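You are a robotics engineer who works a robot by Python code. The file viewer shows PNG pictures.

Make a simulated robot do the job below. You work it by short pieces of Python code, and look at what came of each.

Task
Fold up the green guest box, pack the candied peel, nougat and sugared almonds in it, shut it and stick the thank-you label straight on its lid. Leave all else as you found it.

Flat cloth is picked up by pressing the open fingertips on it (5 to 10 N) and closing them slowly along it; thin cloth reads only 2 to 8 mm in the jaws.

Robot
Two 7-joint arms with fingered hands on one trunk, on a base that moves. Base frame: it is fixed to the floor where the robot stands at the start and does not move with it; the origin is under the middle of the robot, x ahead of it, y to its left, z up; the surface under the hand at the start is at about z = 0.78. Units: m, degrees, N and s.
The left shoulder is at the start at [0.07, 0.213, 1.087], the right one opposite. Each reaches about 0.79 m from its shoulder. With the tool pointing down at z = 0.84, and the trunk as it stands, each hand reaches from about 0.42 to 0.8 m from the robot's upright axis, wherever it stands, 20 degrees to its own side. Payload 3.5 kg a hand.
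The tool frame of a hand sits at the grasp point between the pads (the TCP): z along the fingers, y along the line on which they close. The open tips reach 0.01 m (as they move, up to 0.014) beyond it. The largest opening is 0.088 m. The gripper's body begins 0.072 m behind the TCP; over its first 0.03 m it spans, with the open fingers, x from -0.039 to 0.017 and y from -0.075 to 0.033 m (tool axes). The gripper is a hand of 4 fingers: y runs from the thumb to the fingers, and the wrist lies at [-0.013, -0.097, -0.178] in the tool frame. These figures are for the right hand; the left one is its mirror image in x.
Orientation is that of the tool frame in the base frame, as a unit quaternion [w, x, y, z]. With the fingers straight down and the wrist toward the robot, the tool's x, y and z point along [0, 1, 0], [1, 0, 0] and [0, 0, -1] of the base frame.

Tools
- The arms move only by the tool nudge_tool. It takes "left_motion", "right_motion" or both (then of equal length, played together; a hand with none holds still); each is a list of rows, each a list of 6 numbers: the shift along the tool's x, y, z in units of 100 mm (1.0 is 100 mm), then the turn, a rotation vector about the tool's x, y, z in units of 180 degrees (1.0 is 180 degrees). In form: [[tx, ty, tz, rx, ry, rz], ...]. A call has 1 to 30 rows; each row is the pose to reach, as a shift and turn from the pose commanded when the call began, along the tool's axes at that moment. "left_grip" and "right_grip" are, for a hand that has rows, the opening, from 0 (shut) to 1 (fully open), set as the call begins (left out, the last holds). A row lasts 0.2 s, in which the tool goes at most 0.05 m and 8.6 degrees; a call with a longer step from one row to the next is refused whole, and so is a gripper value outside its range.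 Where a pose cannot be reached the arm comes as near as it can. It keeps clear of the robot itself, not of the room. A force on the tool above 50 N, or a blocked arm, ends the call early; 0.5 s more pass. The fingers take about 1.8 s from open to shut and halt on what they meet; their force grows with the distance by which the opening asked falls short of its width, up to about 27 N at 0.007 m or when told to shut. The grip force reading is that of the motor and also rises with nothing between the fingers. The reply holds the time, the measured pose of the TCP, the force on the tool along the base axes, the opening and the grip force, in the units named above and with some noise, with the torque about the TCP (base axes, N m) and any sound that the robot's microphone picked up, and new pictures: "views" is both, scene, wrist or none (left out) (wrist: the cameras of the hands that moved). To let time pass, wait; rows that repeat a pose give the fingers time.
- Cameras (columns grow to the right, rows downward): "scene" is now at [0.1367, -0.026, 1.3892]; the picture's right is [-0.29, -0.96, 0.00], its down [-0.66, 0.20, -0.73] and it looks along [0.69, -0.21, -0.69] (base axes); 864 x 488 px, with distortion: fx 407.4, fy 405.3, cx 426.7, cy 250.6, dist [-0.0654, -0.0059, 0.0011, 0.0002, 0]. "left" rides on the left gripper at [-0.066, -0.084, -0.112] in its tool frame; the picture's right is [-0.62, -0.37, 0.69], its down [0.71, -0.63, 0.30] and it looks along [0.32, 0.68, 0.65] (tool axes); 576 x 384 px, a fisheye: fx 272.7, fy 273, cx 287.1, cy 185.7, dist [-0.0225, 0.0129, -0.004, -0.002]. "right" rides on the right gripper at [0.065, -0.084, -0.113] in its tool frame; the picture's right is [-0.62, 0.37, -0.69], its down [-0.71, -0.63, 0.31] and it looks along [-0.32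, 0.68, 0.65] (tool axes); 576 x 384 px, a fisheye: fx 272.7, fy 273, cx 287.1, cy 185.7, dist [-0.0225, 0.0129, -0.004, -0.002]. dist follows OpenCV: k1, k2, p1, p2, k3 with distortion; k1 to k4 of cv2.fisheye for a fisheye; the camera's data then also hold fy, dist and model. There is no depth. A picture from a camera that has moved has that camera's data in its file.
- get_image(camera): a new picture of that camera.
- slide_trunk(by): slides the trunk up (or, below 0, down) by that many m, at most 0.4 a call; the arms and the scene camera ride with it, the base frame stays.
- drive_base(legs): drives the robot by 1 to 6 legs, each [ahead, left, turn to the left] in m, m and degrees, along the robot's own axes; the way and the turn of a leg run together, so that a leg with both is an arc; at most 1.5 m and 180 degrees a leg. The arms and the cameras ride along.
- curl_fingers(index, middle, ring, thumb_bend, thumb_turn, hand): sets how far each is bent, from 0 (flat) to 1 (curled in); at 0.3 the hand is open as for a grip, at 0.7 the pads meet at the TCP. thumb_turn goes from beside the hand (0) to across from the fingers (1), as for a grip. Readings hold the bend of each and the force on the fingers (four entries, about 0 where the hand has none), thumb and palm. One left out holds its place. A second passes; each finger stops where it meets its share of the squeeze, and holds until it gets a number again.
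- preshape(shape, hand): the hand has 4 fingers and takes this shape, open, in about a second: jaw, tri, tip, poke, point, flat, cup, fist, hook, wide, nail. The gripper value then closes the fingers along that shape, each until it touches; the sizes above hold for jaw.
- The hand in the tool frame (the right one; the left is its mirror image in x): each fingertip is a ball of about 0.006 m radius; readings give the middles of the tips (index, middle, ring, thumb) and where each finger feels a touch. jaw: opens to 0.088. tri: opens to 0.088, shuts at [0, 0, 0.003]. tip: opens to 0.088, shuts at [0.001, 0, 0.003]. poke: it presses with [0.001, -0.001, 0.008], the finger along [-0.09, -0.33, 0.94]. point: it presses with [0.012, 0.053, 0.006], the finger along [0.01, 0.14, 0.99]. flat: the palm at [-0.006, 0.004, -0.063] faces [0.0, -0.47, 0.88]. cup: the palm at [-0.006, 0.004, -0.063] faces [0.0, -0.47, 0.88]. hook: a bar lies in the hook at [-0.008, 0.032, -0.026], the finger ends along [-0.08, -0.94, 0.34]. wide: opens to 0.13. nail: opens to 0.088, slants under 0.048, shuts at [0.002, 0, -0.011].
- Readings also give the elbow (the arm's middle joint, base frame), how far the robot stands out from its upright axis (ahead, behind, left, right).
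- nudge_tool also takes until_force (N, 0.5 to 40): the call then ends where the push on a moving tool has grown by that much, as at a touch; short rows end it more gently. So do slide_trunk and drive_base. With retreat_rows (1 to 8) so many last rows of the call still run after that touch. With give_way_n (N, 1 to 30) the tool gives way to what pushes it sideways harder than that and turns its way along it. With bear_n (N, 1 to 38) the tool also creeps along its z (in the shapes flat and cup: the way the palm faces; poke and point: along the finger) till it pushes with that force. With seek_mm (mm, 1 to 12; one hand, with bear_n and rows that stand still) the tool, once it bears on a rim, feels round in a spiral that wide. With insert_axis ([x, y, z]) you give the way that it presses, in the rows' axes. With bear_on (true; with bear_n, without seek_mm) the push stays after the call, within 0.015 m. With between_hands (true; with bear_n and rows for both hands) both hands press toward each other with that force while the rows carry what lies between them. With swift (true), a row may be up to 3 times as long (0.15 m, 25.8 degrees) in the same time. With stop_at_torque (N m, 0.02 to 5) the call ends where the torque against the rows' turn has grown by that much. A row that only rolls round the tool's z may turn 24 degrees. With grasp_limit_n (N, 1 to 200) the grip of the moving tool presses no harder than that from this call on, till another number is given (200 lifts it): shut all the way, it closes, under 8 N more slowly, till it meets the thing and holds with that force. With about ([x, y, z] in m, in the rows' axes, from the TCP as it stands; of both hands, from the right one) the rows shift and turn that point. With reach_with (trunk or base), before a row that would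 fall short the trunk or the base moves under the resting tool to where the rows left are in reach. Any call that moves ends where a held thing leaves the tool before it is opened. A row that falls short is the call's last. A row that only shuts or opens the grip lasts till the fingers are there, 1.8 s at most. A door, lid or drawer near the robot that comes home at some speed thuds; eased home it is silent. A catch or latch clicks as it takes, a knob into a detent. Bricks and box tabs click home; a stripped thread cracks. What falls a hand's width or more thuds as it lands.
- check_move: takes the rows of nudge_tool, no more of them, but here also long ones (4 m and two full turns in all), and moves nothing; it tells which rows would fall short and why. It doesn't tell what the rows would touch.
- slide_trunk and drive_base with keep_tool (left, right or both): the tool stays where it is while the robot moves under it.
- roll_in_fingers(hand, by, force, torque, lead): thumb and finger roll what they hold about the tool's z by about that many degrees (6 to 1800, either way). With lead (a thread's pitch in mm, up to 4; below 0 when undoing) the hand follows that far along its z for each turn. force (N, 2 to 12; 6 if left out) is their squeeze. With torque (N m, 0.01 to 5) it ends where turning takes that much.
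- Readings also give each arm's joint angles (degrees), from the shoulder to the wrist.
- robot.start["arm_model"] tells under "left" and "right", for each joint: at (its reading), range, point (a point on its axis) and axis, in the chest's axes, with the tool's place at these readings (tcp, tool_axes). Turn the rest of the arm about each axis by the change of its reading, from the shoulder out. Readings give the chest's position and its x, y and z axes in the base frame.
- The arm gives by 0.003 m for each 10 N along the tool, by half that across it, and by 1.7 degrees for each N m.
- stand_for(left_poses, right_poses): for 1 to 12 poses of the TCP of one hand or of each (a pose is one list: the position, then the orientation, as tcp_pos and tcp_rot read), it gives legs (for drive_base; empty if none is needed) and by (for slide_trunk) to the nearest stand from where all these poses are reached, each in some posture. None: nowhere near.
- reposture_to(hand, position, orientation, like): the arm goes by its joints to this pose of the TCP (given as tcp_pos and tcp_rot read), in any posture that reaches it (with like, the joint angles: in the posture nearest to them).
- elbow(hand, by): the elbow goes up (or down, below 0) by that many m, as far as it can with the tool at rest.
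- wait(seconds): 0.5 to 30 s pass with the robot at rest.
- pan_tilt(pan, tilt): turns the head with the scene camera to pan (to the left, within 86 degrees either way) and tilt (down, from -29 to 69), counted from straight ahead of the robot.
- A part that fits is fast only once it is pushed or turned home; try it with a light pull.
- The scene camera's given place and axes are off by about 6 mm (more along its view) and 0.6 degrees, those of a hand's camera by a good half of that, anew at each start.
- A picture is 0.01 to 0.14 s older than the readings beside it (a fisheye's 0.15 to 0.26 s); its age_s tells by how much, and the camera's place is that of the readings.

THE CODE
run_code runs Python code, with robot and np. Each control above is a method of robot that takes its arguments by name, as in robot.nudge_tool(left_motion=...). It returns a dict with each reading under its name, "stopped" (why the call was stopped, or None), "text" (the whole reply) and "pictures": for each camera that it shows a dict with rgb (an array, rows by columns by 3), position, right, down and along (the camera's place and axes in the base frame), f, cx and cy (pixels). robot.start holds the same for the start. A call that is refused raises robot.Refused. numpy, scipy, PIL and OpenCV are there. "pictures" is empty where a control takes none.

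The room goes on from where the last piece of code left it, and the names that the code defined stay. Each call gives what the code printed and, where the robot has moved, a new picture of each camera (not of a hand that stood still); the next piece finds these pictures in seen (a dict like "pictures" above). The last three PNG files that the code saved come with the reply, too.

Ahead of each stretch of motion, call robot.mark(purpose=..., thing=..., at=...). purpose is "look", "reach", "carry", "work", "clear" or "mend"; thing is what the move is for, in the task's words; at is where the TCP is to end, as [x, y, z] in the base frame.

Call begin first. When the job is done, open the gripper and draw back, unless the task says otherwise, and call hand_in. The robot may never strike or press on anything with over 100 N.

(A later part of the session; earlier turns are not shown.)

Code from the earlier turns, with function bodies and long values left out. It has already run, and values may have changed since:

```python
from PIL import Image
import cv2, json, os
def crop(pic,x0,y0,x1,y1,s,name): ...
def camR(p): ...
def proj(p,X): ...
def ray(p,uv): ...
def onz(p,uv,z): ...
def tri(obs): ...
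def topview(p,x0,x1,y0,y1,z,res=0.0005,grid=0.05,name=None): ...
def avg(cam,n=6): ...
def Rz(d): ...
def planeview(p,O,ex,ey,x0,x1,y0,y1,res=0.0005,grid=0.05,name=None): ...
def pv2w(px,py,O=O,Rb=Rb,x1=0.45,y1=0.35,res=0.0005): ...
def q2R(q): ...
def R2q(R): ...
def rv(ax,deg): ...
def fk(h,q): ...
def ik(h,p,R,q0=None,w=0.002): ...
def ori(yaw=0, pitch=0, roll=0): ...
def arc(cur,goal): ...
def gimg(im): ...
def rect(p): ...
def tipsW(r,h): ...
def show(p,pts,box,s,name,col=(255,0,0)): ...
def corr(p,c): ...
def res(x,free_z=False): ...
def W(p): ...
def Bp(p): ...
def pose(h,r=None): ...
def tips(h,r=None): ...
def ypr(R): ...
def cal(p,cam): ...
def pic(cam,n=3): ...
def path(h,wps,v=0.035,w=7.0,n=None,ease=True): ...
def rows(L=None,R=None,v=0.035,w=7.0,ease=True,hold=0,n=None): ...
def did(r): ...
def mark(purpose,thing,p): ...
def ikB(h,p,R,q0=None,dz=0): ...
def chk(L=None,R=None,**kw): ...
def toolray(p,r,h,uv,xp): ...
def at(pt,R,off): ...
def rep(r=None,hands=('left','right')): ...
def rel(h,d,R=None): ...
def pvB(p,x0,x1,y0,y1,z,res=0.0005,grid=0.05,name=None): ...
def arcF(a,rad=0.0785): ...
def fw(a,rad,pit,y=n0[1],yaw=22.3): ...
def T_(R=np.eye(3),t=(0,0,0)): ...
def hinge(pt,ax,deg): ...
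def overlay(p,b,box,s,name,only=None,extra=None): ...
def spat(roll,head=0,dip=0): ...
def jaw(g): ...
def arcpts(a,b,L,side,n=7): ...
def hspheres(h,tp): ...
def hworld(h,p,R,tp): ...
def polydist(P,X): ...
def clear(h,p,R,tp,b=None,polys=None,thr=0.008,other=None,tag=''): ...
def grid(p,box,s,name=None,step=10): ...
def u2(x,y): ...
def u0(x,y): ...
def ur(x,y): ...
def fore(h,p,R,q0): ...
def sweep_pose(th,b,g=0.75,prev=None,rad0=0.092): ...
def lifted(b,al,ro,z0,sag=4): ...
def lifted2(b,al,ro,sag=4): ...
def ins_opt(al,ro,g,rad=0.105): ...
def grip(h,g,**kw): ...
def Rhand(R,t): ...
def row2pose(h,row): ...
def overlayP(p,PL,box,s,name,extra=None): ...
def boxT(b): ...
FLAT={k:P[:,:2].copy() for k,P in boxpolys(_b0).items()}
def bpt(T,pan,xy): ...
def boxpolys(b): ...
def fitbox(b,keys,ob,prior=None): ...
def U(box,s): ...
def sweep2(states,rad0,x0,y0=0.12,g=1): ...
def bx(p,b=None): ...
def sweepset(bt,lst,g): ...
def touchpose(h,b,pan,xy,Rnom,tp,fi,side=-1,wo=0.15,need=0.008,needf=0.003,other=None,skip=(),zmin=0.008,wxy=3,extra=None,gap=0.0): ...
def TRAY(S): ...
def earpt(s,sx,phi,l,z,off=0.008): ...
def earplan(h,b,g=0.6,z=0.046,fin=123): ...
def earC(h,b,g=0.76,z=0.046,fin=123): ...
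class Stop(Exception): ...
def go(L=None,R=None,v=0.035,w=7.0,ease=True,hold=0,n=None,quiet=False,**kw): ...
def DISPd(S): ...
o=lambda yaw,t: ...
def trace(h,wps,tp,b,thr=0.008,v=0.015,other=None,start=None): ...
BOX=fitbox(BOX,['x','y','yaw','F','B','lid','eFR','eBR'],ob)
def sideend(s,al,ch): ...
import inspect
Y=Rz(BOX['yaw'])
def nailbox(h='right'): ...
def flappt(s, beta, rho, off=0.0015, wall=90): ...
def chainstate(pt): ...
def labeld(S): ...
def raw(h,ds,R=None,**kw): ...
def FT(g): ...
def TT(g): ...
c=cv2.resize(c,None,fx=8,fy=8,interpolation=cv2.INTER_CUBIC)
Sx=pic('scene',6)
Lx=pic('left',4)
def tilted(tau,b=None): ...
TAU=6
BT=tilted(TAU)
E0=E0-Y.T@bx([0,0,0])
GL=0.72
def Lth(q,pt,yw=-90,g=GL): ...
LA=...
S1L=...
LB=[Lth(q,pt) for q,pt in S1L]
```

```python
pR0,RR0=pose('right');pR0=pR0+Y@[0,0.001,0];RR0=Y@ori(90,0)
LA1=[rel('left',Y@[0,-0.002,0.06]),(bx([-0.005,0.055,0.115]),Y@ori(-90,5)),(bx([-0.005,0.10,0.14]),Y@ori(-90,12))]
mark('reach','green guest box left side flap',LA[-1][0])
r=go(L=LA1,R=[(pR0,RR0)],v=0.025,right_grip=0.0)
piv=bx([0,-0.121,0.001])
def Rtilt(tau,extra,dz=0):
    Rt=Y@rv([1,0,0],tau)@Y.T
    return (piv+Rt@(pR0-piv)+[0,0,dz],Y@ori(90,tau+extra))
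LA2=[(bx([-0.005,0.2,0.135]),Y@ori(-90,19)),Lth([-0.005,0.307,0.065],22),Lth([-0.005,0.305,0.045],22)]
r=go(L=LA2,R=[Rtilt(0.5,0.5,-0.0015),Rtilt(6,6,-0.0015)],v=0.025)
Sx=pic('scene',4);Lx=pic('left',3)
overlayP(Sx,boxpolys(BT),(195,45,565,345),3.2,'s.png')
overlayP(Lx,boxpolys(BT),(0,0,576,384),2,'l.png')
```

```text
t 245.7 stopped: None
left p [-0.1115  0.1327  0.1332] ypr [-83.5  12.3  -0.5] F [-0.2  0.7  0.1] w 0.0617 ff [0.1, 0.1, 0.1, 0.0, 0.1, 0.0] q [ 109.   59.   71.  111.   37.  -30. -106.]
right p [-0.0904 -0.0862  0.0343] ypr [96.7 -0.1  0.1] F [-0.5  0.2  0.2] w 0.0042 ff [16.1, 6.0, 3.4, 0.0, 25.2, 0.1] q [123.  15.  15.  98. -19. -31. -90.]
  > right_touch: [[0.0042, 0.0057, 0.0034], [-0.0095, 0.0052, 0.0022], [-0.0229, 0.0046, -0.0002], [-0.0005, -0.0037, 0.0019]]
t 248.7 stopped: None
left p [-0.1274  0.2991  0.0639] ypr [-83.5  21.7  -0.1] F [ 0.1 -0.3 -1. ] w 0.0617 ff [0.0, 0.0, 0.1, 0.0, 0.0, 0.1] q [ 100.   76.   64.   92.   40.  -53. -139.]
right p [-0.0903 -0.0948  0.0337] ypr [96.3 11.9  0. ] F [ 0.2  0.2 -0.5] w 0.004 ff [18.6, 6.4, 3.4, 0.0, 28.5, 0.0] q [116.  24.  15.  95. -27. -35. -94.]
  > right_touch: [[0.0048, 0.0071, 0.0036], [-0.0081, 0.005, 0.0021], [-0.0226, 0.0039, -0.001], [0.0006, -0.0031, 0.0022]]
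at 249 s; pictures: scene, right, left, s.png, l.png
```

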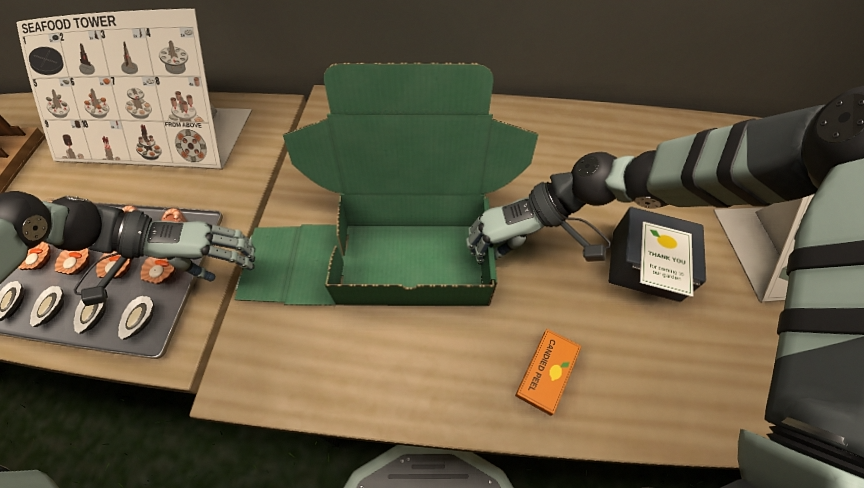

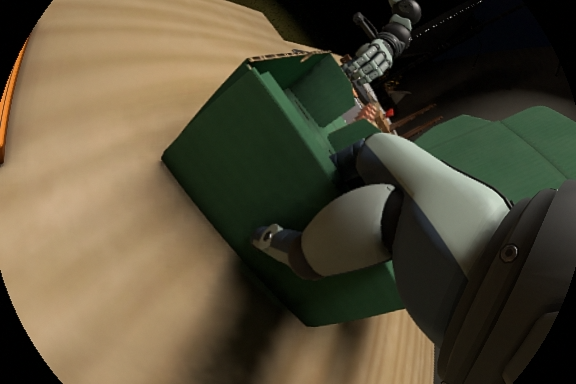

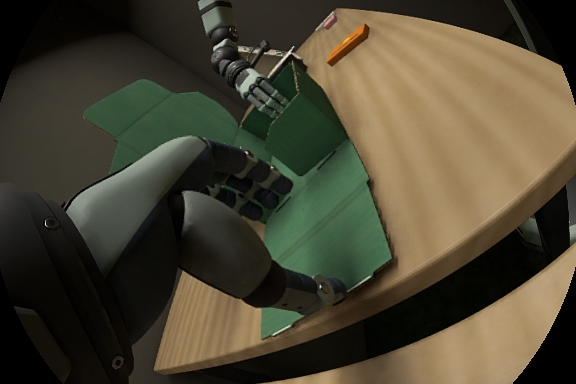

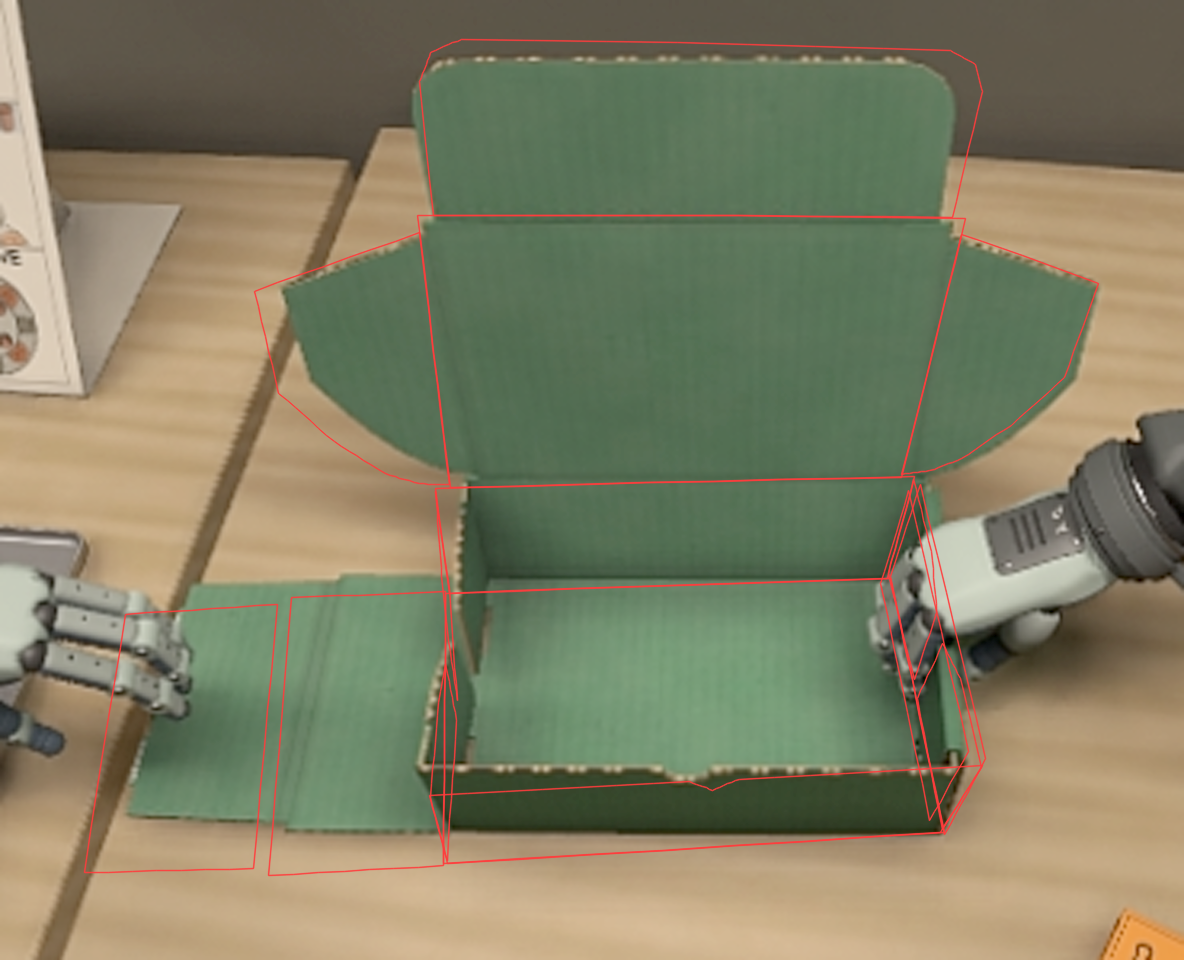

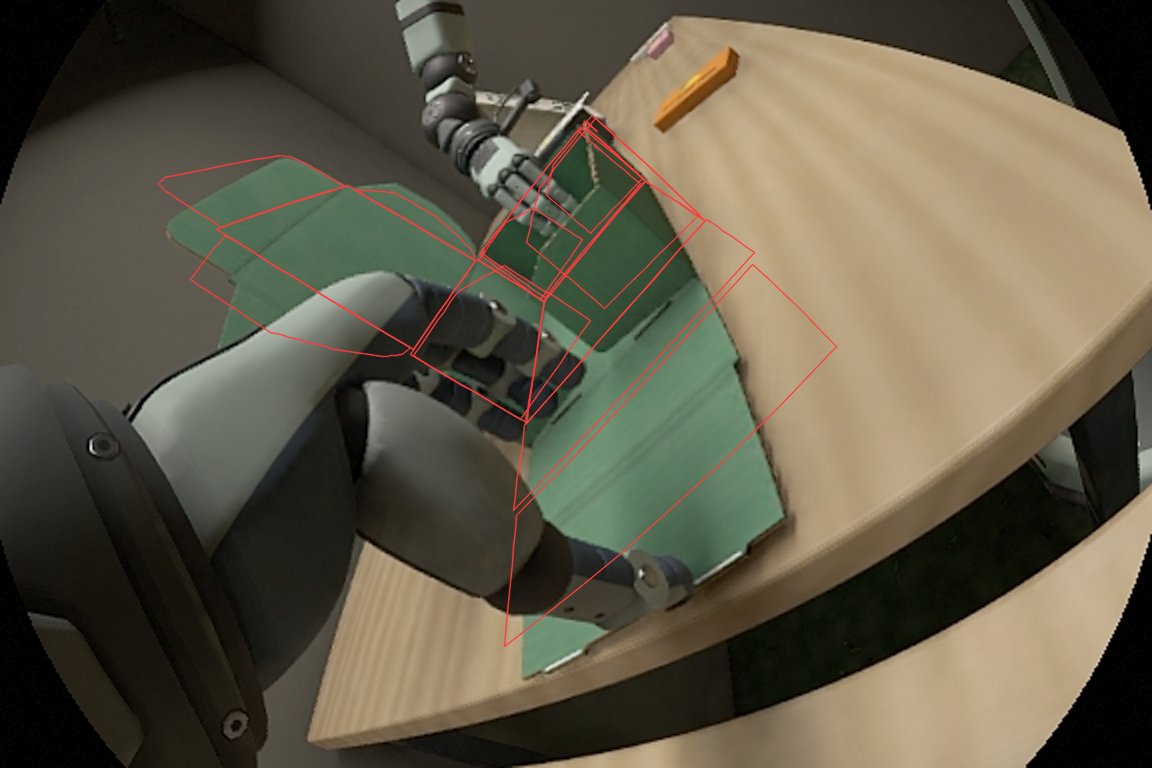

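```python
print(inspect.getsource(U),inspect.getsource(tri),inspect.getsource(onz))
print({k:np.round(v,4).tolist() for k,v in FLAT.items() if k in ('iL','sL','F','lid','wL','tuck','eFL','eBL')})
print(Sx['position'],Bp(Sx['position']),Bp(Lx['position']))
grid(Sx,(215,200,395,320),6,'s.png');grid(Lx,(240,100,440,360),4,'l.png')
```

```text
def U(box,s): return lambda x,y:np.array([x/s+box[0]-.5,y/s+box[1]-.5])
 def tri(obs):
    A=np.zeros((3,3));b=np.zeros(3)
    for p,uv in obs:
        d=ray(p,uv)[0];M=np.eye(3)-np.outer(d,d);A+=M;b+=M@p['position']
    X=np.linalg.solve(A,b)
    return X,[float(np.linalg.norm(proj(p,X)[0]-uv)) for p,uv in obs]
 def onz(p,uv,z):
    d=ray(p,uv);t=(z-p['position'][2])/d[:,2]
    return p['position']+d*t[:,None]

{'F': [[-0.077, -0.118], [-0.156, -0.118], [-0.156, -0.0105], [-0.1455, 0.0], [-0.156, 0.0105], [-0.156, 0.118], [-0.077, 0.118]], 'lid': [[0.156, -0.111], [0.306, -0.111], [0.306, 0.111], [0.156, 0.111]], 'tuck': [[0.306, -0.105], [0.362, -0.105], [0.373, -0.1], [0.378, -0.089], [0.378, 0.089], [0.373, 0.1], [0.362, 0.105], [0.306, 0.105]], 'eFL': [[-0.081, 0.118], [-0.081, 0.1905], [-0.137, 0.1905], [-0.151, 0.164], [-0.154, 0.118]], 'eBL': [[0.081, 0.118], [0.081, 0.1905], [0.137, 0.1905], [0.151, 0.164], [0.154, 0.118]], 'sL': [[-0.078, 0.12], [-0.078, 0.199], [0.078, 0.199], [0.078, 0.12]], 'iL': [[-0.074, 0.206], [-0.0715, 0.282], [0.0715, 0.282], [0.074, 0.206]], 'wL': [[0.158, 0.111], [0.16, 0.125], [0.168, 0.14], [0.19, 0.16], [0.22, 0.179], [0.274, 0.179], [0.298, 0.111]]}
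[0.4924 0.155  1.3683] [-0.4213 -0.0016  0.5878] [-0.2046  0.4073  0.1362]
at 249 s; pictures: s.png, l.png
```

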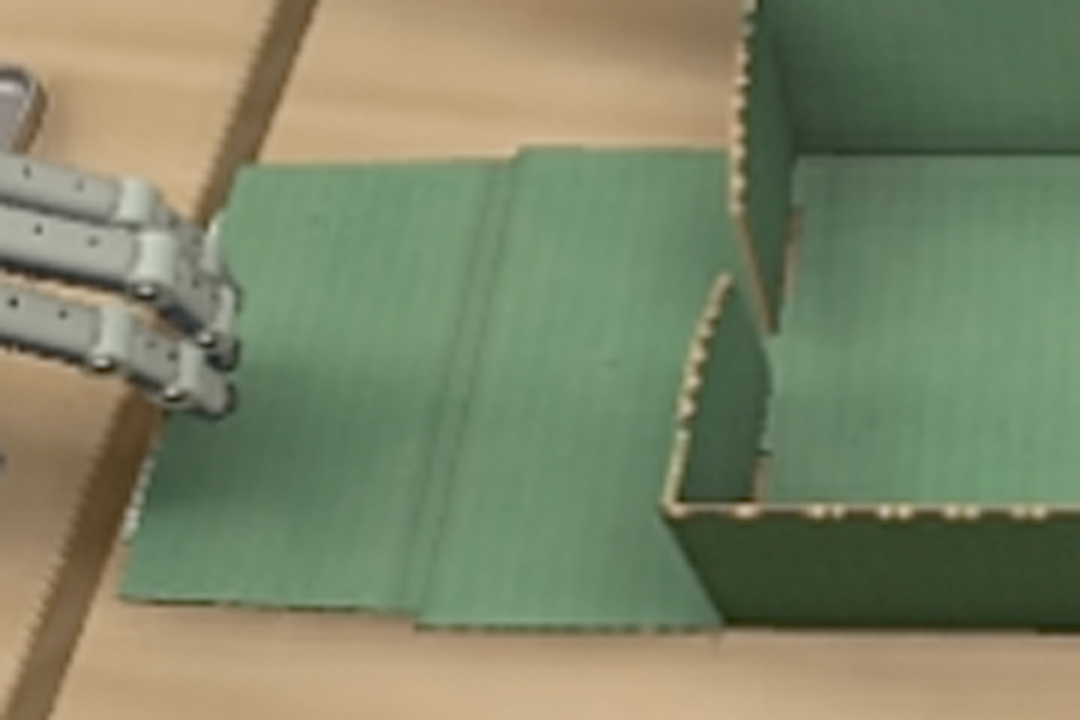

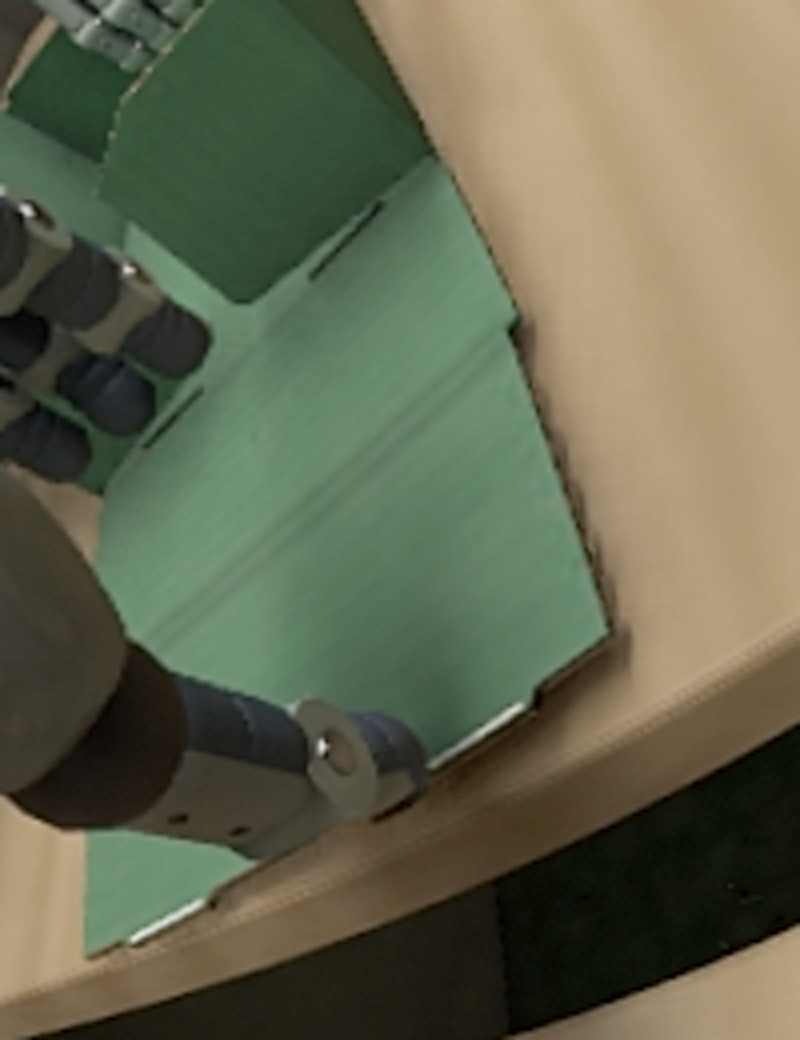

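```python
us=U((215,200),6);ul=U((240,100),4)
for nm,a,b_ in [('flap front corner',us(120,596),ul(608,630)),('flap back corner',us(240,168),ul(87,957)),('wall front corner',us(417,626),ul(518,318)),('base corner',us(722,626),ul(436,157)),('ear tip low',us(772,370),ul(245,303))]:
    X,e=tri([(Sx,a),(Lx,b_)]);print(nm,Bp(X).round(4),np.round(e,1))
# table edges: plane through the scene camera & edge, intersect with left-camera rays
def edge3(pA,uvA,pB,uvsB):
    d=[ray(pA,u)[0] for u in uvA];n=np.cross(d[0],d[1]);out=[]
    for u in uvsB:
        e=ray(pB,u)[0];t=(pA['position']-pB['position'])@n/(e@n);out.append(Bp(pB['position']+t*e))
    return np.round(out,4)
print('own edge',edge3(Sx,[us(45,715),us(315,5)],Lx,[ul(790,622),ul(400,835),ul(10,995)]))
print('left table edge',edge3(Sx,[us(8,715),us(272,5)],Lx,[ul(790,930),ul(550,1035)]))
```

```text
flap front corner [-0.1524  0.306   0.0099] [0.1 0.2]
flap back corner [-0.0128  0.3055  0.0073] [0.3 0.7]
wall front corner [-0.1596  0.2251  0.008 ] [0.1 0.1]
base corner [-0.1595  0.1447  0.0082] [0. 0.]
ear tip low [-0.0882  0.1377  0.0158] [0.8 1.1]
own edge [[-0.1769  0.3206  0.0035]
 [-0.1016  0.3132  0.0037]
 [ 0.0278  0.3017  0.002 ]]
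left table edge [[-0.1487  0.3492 -0.031 ]
 [-0.1001  0.346  -0.0322]]
at 249 s; pictures: none, as the robot has not moved
```

```python
pR1=pose('right')[0];RRh=ori(96.4,0)
R_sl=[(np.array([pR1[0],pR1[1]+0.006,pR0[2]-0.001]),ori(96.4,4)),(np.array([pR1[0],pR1[1]+0.029,pR0[2]-0.0012]),RRh)]
Lw=[at([-0.092,0.357,0.03],ori(-84,22),TT(GL))]
chk(L=Lw+[at([-0.088,0.35,-0.01],ori(-84,22),TT(GL)),at([-0.088,0.325,-0.01],ori(-84,22),TT(GL))])
mark('work','green guest box (slide its left flap over the table edge)',R_sl[-1][0])
r=go(L=Lw,R=R_sl,v=0.008,w=3)
Sx=pic('scene',4);Lx=pic('left',3)
b=dict(BOX,x=-0.083,y=0.053,yaw=-0.5)
overlayP(Sx,boxpolys(b),(180,45,560,345),3.2,'s.png')
overlayP(Lx,boxpolys(b),(0,0,576,384),2,'l.png')
```

```text
every row is in reach
t 250.7 stopped: None
left p [-0.0912  0.3232  0.0465] ypr [-84.   22.3   0. ] F [0.1 1.  0. ] w 0.0617 ff [0.1, 0.0, 0.1, 0.0, 0.1, 0.0] q [  97.   67.   60.   77.   36.  -62. -143.]
right p [-0.0935 -0.0651  0.0401] ypr [96.3  0.2 -0.2] F [-0.2  0.3 -0.8] w 0.0032 ff [16.3, 5.9, 2.4, 0.0, 24.7, 0.1] q [122.  13.  16.  99. -19. -29. -88.]
  > right_touch: [[0.005, 0.0057, 0.0041], [-0.0079, 0.0048, 0.0024], [-0.0232, 0.0026, -0.0009], [-0.0003, -0.005, 0.0018]]
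at 251 s; pictures: scene, right, left, s.png, l.png
```

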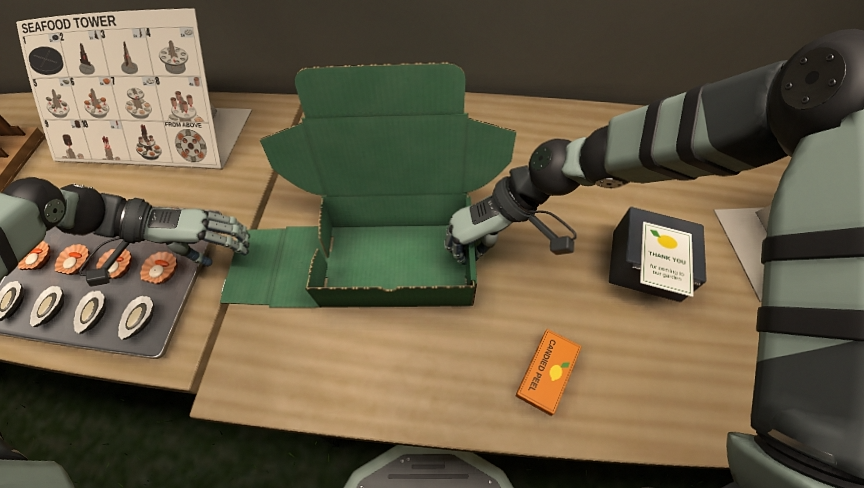

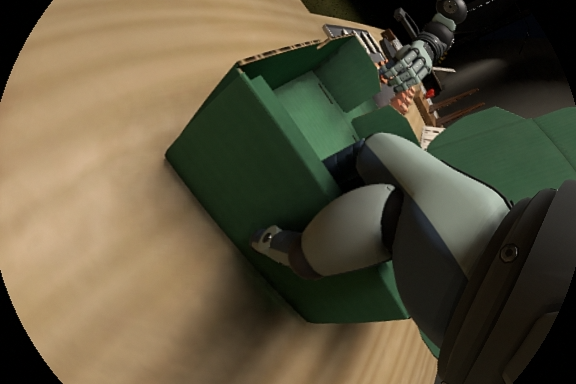

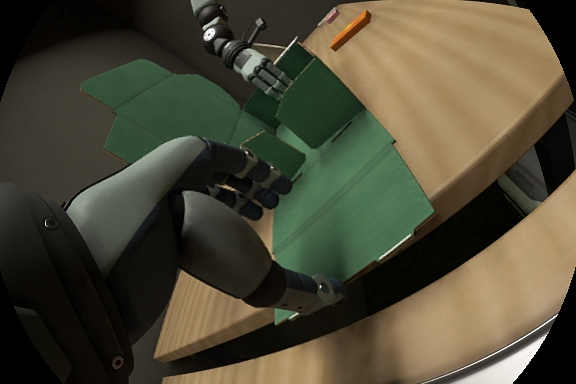

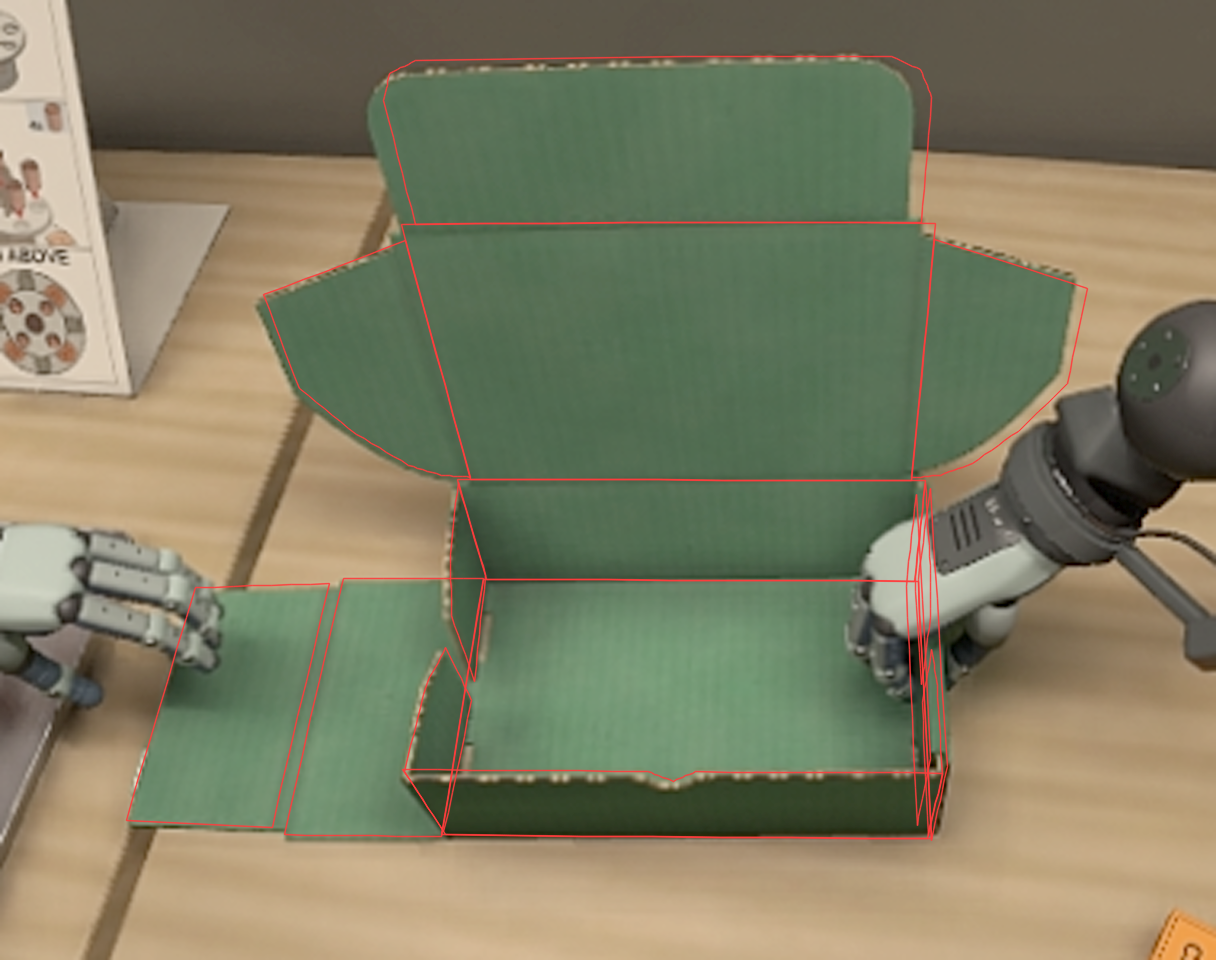

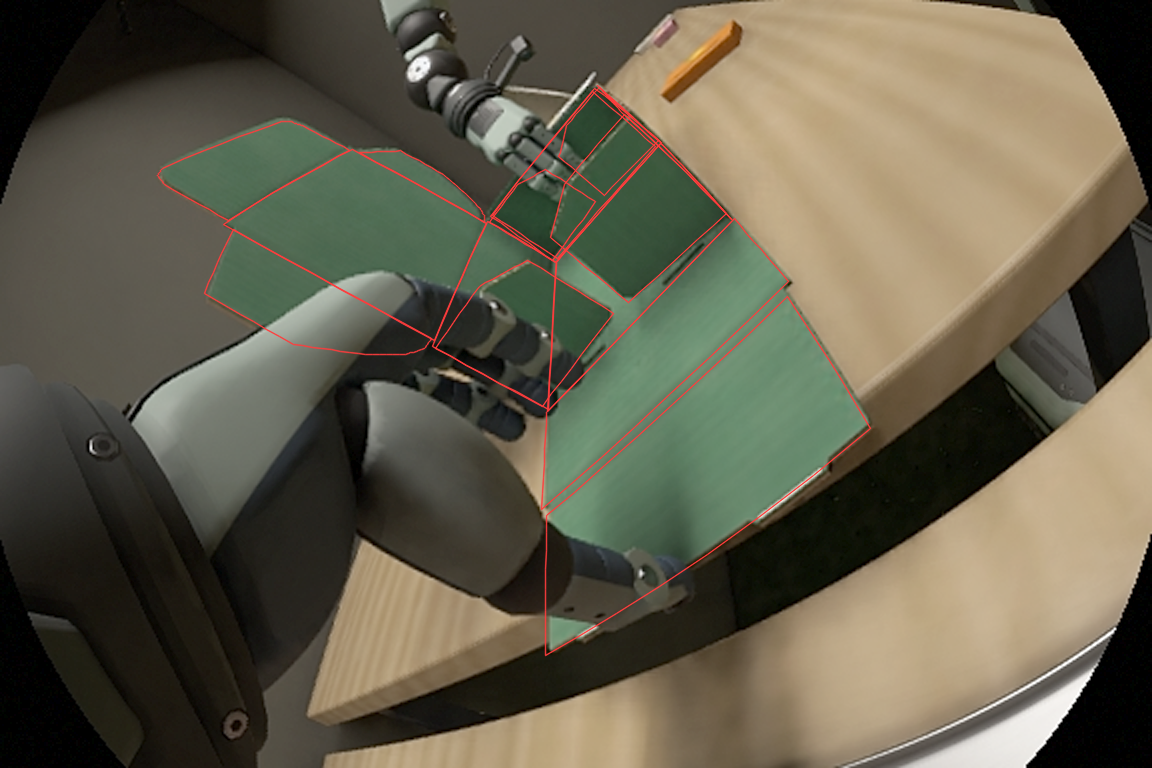

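```python
mark('work','green guest box (hold it down)',pose('right')[0]-[0,0,0.006])
r=did(robot.nudge_tool(right_motion=[[0,0,0.02,0,0,0],[0,0,0.04,0,0,0],[0,0,0.04,0,0,0]],bear_n=10,bear_on=True));rep(r)
Sx=pic('scene',4);Lx=pic('left',3);Rx=pic('right',3)
b=dict(BOX,x=-0.085,y=0.053,yaw=-0.5)
overlayP(Sx,boxpolys(b),(180,45,560,345),3.2,'s.png')
overlayP(Lx,boxpolys(b),(200,30,460,350),3.5,'l.png')
overlayP(Rx,boxpolys(b),(140,20,576,340),2.5,'r.png')
```

```text
t 251.7 stopped: None
left p [-0.0925  0.324   0.046 ] ypr [-84.1  22.3   0.1] F [-0.1  0.4  0.6] w 0.0617 ff [0.0, 0.0, 0.0, 0.1, 0.1, 0.1] q [  97.   67.   60.   76.   36.  -63. -143.]
right p [-0.0915 -0.0647  0.0334] ypr [96.3  0.6 -0.4] F [-2.  -3.7 12.6] w 0.0035 ff [17.4, 5.4, 2.3, 0.0, 28.7, 0.0] q [121.  12.  16.  98. -19. -28. -89.]
  > right_still pressing with: 10
  > right_touch: [[0.0053, 0.0047, 0.0033], [-0.0074, 0.0045, 0.0026], [-0.0226, 0.0022, -0.0013], [0.0003, -0.0049, 0.0013]]
at 252 s; pictures: scene, right, s.png, l.png, r.png
```

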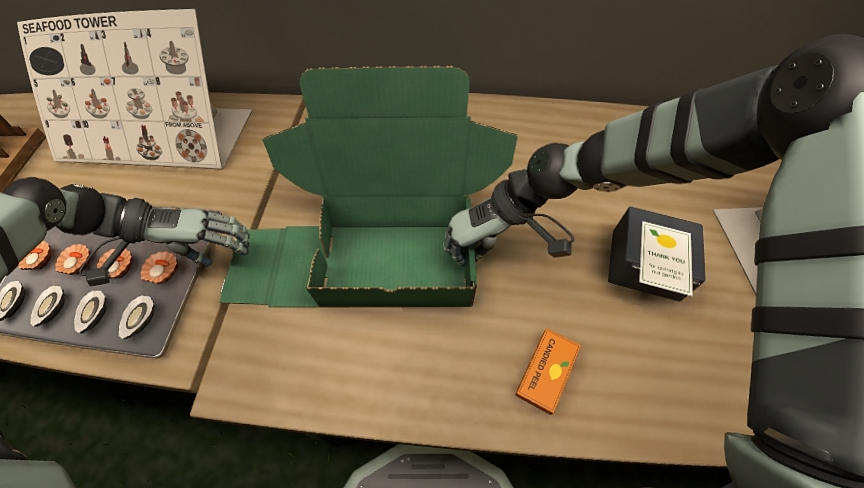

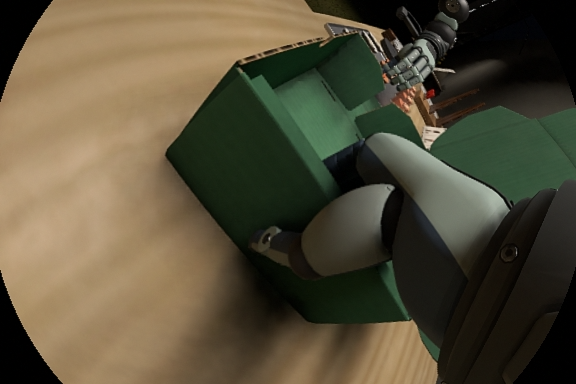

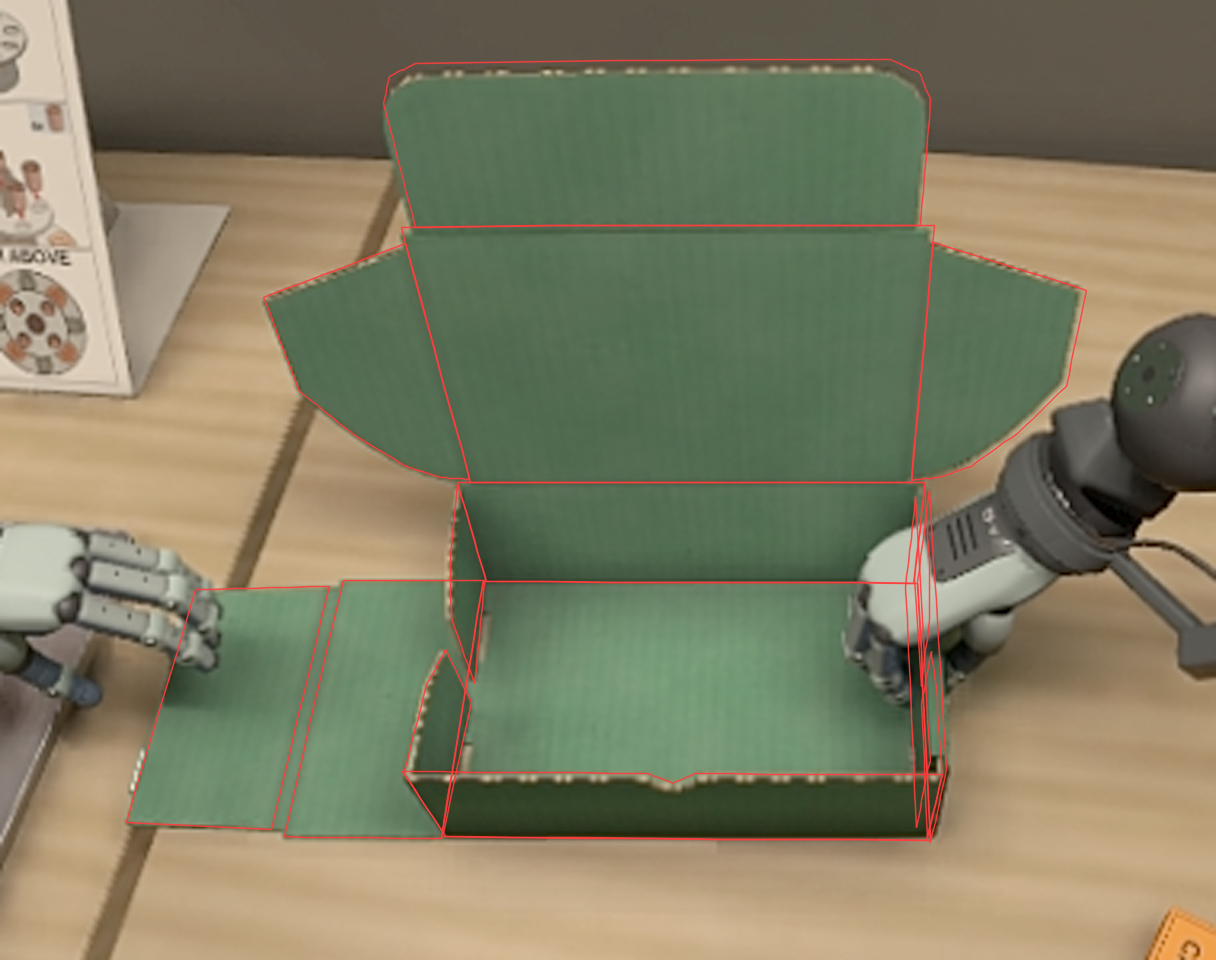

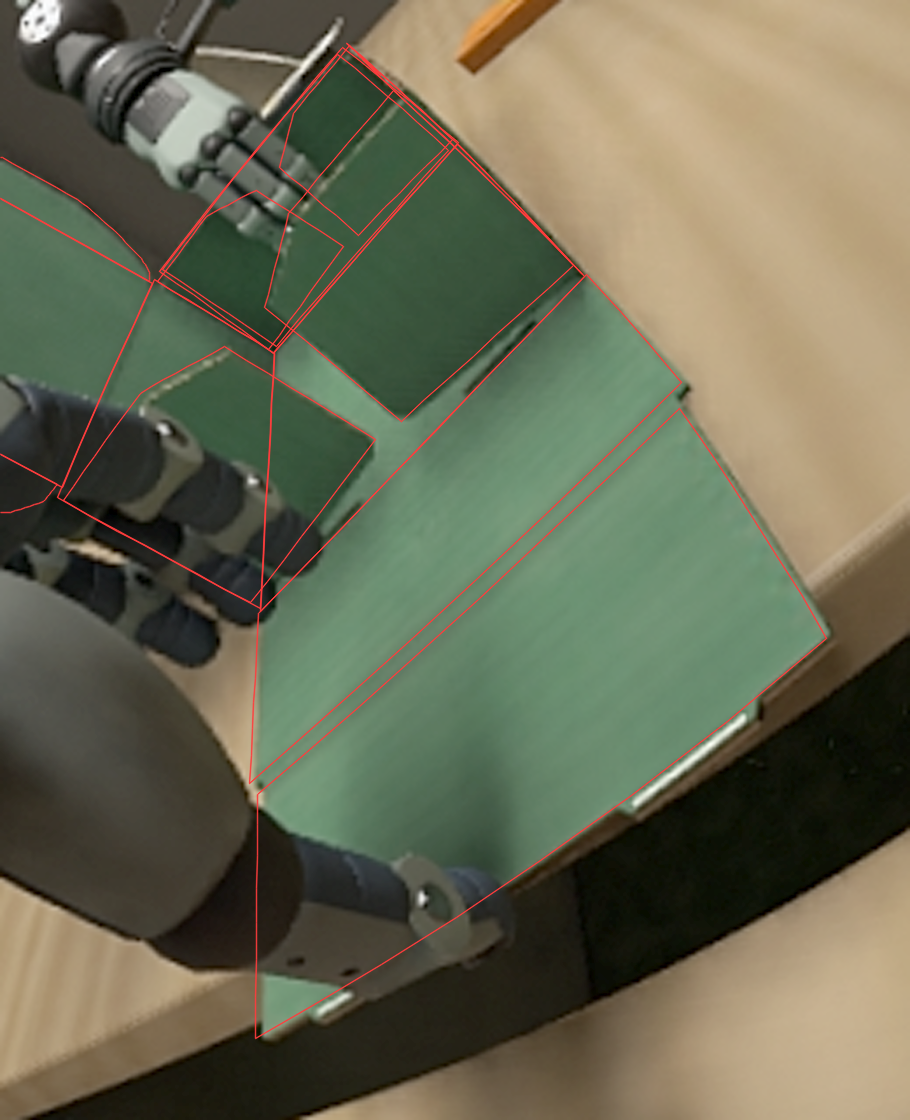

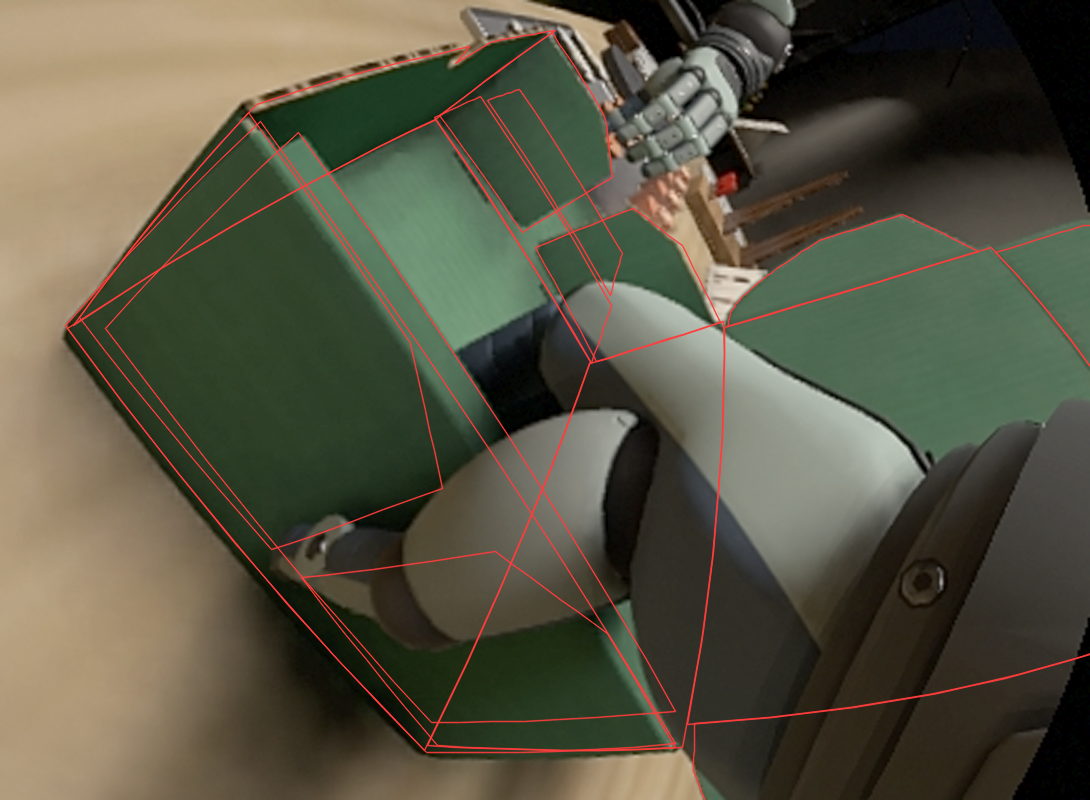

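```python
BOX.update(x=-0.0855,y=0.053,yaw=-0.5,F=86.3,B=86.3,lid=-1.5);Y=Rz(BOX['yaw'])
H=[Lth([-0.005,0.298,0.002],22,-84),Lth([-0.005,0.290,-0.012],22,-84),Lth([-0.005,0.2835,-0.013],22,-84)]
S1L=[(sideend(1,a,c)+[-0.005,dy,dz],pt,yw) for a,c,dy,dz,pt,yw in [(4,0.161,0.001,-0.012,22,-84),(10,0.16,0.001,-0.012,22,-84),(16,0.1585,0.001,-0.012,22,-84),(25,0.156,0.001,-0.012,22,-85),(35,0.1535,0.001,-0.013,22,-86),(45,0.151,0.0015,-0.014,22,-87),(60,0.150,0.005,-0.0145,20,-88),(75,0.150,0.0085,-0.0135,18,-90),(90,0.150,0.011,-0.011,16,-90),(102,0.151,0.0135,-0.008,14,-90)]]
S1L+=[(flappt(1,b_,rho,0.007)+[-0.005,0,0],pt,-90) for b_,rho,pt in [(50,0.06,12),(70,0.059,10),(90,0.058,8),(105,0.057,6),(118,0.056,4)]]
LB=[Lth(q,pt,yw) for q,pt,yw in S1L]
c=chk(L=H+LB,v=0.05,w=8)
for p,R in H: clear('left',p,R,jaw(GL),BOX,thr=0.012)
print([ (j['range']) for j in robot.start['arm_model']['left']['joints']] if isinstance(robot.start['arm_model']['left'],dict) and 'joints' in robot.start['arm_model']['left'] else robot.start['arm_model']['left'])
```

```text
every row is in reach
 left thbT-table -5, thbT-iL 8
 left thbT-table -19, thb-table 3, midT-iL 6, idxT-iL 6, thbT-iL 7, midT-table 8, idxT-table 8, rngT-iL 9, rngT-table 11
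 left thbT-table -20, thbT-iL 1, thb-table 2, midT-iL 5, idxT-iL 5, midT-table 7, idxT-table 7, rngT-iL 8, thb-iL 9
{'at': [159.23, 2.15, 26.5, 96.36, 26.24, -26.45, 0.77], 'range': [[-66.0, 170.0], [-23.0, 147.0], [-147.0, 147.0], [2.0, 144.0], [-84.0, 84.0], [-115.0, 115.0], [-172.0, 172.0]], 'point': [[0.0672, 0.146, 0.0003], [0.0672, 0.2134, 0.0002], [0.0984, 0.2168, 0.083], [0.1955, 0.2118, 0.2676], [0.3854, 0.1123, 0.2046], [0.4502, 0.1118, 0.1726], [0.4835, 0.1118, 0.1288]], 'axis': [[0.0, -1.0, 0.0005], [-0.9359, 0.0002, 0.3522], [-0.3519, -0.0381, -0.9353], [0.4058, 0.8942, -0.1891], [0.4432, -0.0116, 0.8963], [-0.0106, -0.9999, -0.0077], [-0.6051, 0.0003, 0.7961]], 'slides': [False, False, False, False, False, False, False], 'tcp': [0.5478, 0.0992, -0.0049], 'tool_axes': [[-0.0001, 1.0, -0.0005], [1.0, 0.0001, 0.0041], [0.0041, -0.0005, -1.0]]}
at 252 s; pictures: scene
```

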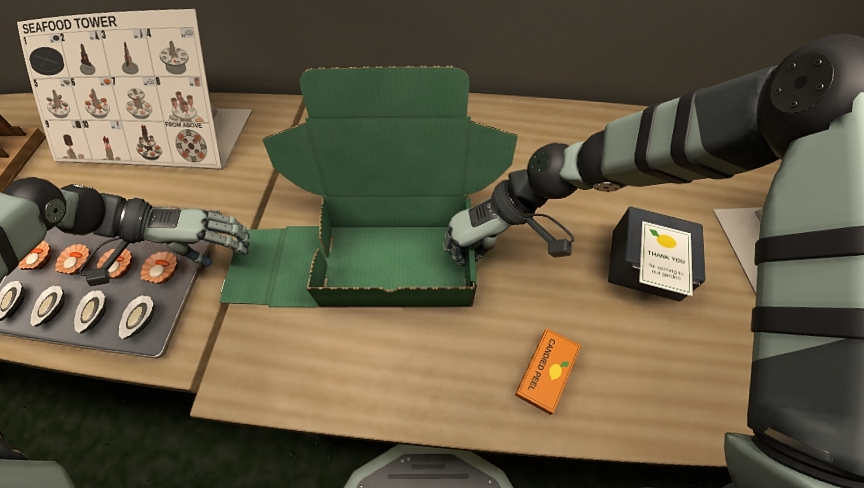

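```python
H=[Lth([-0.005,0.298,0.002],25,-84),Lth([-0.005,0.290,-0.012],25,-84),Lth([-0.005,0.283,-0.012],25,-84)]
LB=[Lth(q,pt+(3 if i<2 else 2 if i<4 else 0),yw) for i,(q,pt,yw) in enumerate(S1L)]
mark('reach','green guest box left side flap (thumb under its end)',H[-1][0])
r=go(L=H,v=0.009,w=4)
print(np.round([Y.T@(t-bx([0,0,0])) for t in tips('left')],4))
mark('work','green guest box left side wall (fold up)',LB[-1][0])
r=go(L=LB[:6],v=0.012,w=4,ease=False)
q=Y.T@(tips('left')[3]-bx([0,0,0]));print(q)
w,k=chainstate(q+[0,-0.002,0.012]);b=dict(BOX,sL=w,bL=k/2,iL=k/2)
Sx=pic('scene',3);Lx=pic('left',3)
overlayP(Sx,boxpolys(b),(150,100,500,345),3.4,'s.png')
overlayP(Lx,boxpolys(b),(0,0,576,384),2,'l.png')
```

```text
t 254.0 stopped: None
left p [-0.0835  0.3016  0.0046] ypr [-84.4  25.1   0. ] F [-0.1  1.4  0. ] w 0.0617 ff [0.0, 0.1, 0.0, 0.0, 0.0, 0.0] q [  86.   62.   65.   72.   26.  -63. -140.]
  > right_still pressing with: 10
  > right_touch: [[0.0055, 0.0051, 0.0032], [-0.0076, 0.0032, 0.0018], [-0.0227, 0.0025, -0.0007], [0.0004, -0.005, 0.0015]]
[[-0.0011  0.2142  0.0181]
 [ 0.0121  0.2142  0.0174]
 [ 0.0265  0.2166  0.0209]
 [-0.0033  0.2827 -0.0143]]
t 256.7 stopped: None
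left p [-0.0869  0.2451  0.1116] ypr [-87.4  21.6  -0.1] F [ 0.7  1.9 -0.1] w 0.0611 ff [0.1, 0.0, 0.0, 0.1, 1.4, 0.0] q [ 104.   66.   68.   90.   40.  -54. -131.]
  > left_touch: [-, -, -, [-0.0001, -0.0315, 0.0009]]
  > right_still pressing with: 10
  > right_touch: [[0.0047, 0.0048, 0.003], [-0.0075, 0.0038, 0.0021], [-0.0215, 0.0022, -0.0002], [-0.0005, -0.0062, 0.002]]
[-0.0045  0.2271  0.0956]
at 257 s; pictures: scene, left, s.png, l.png
```

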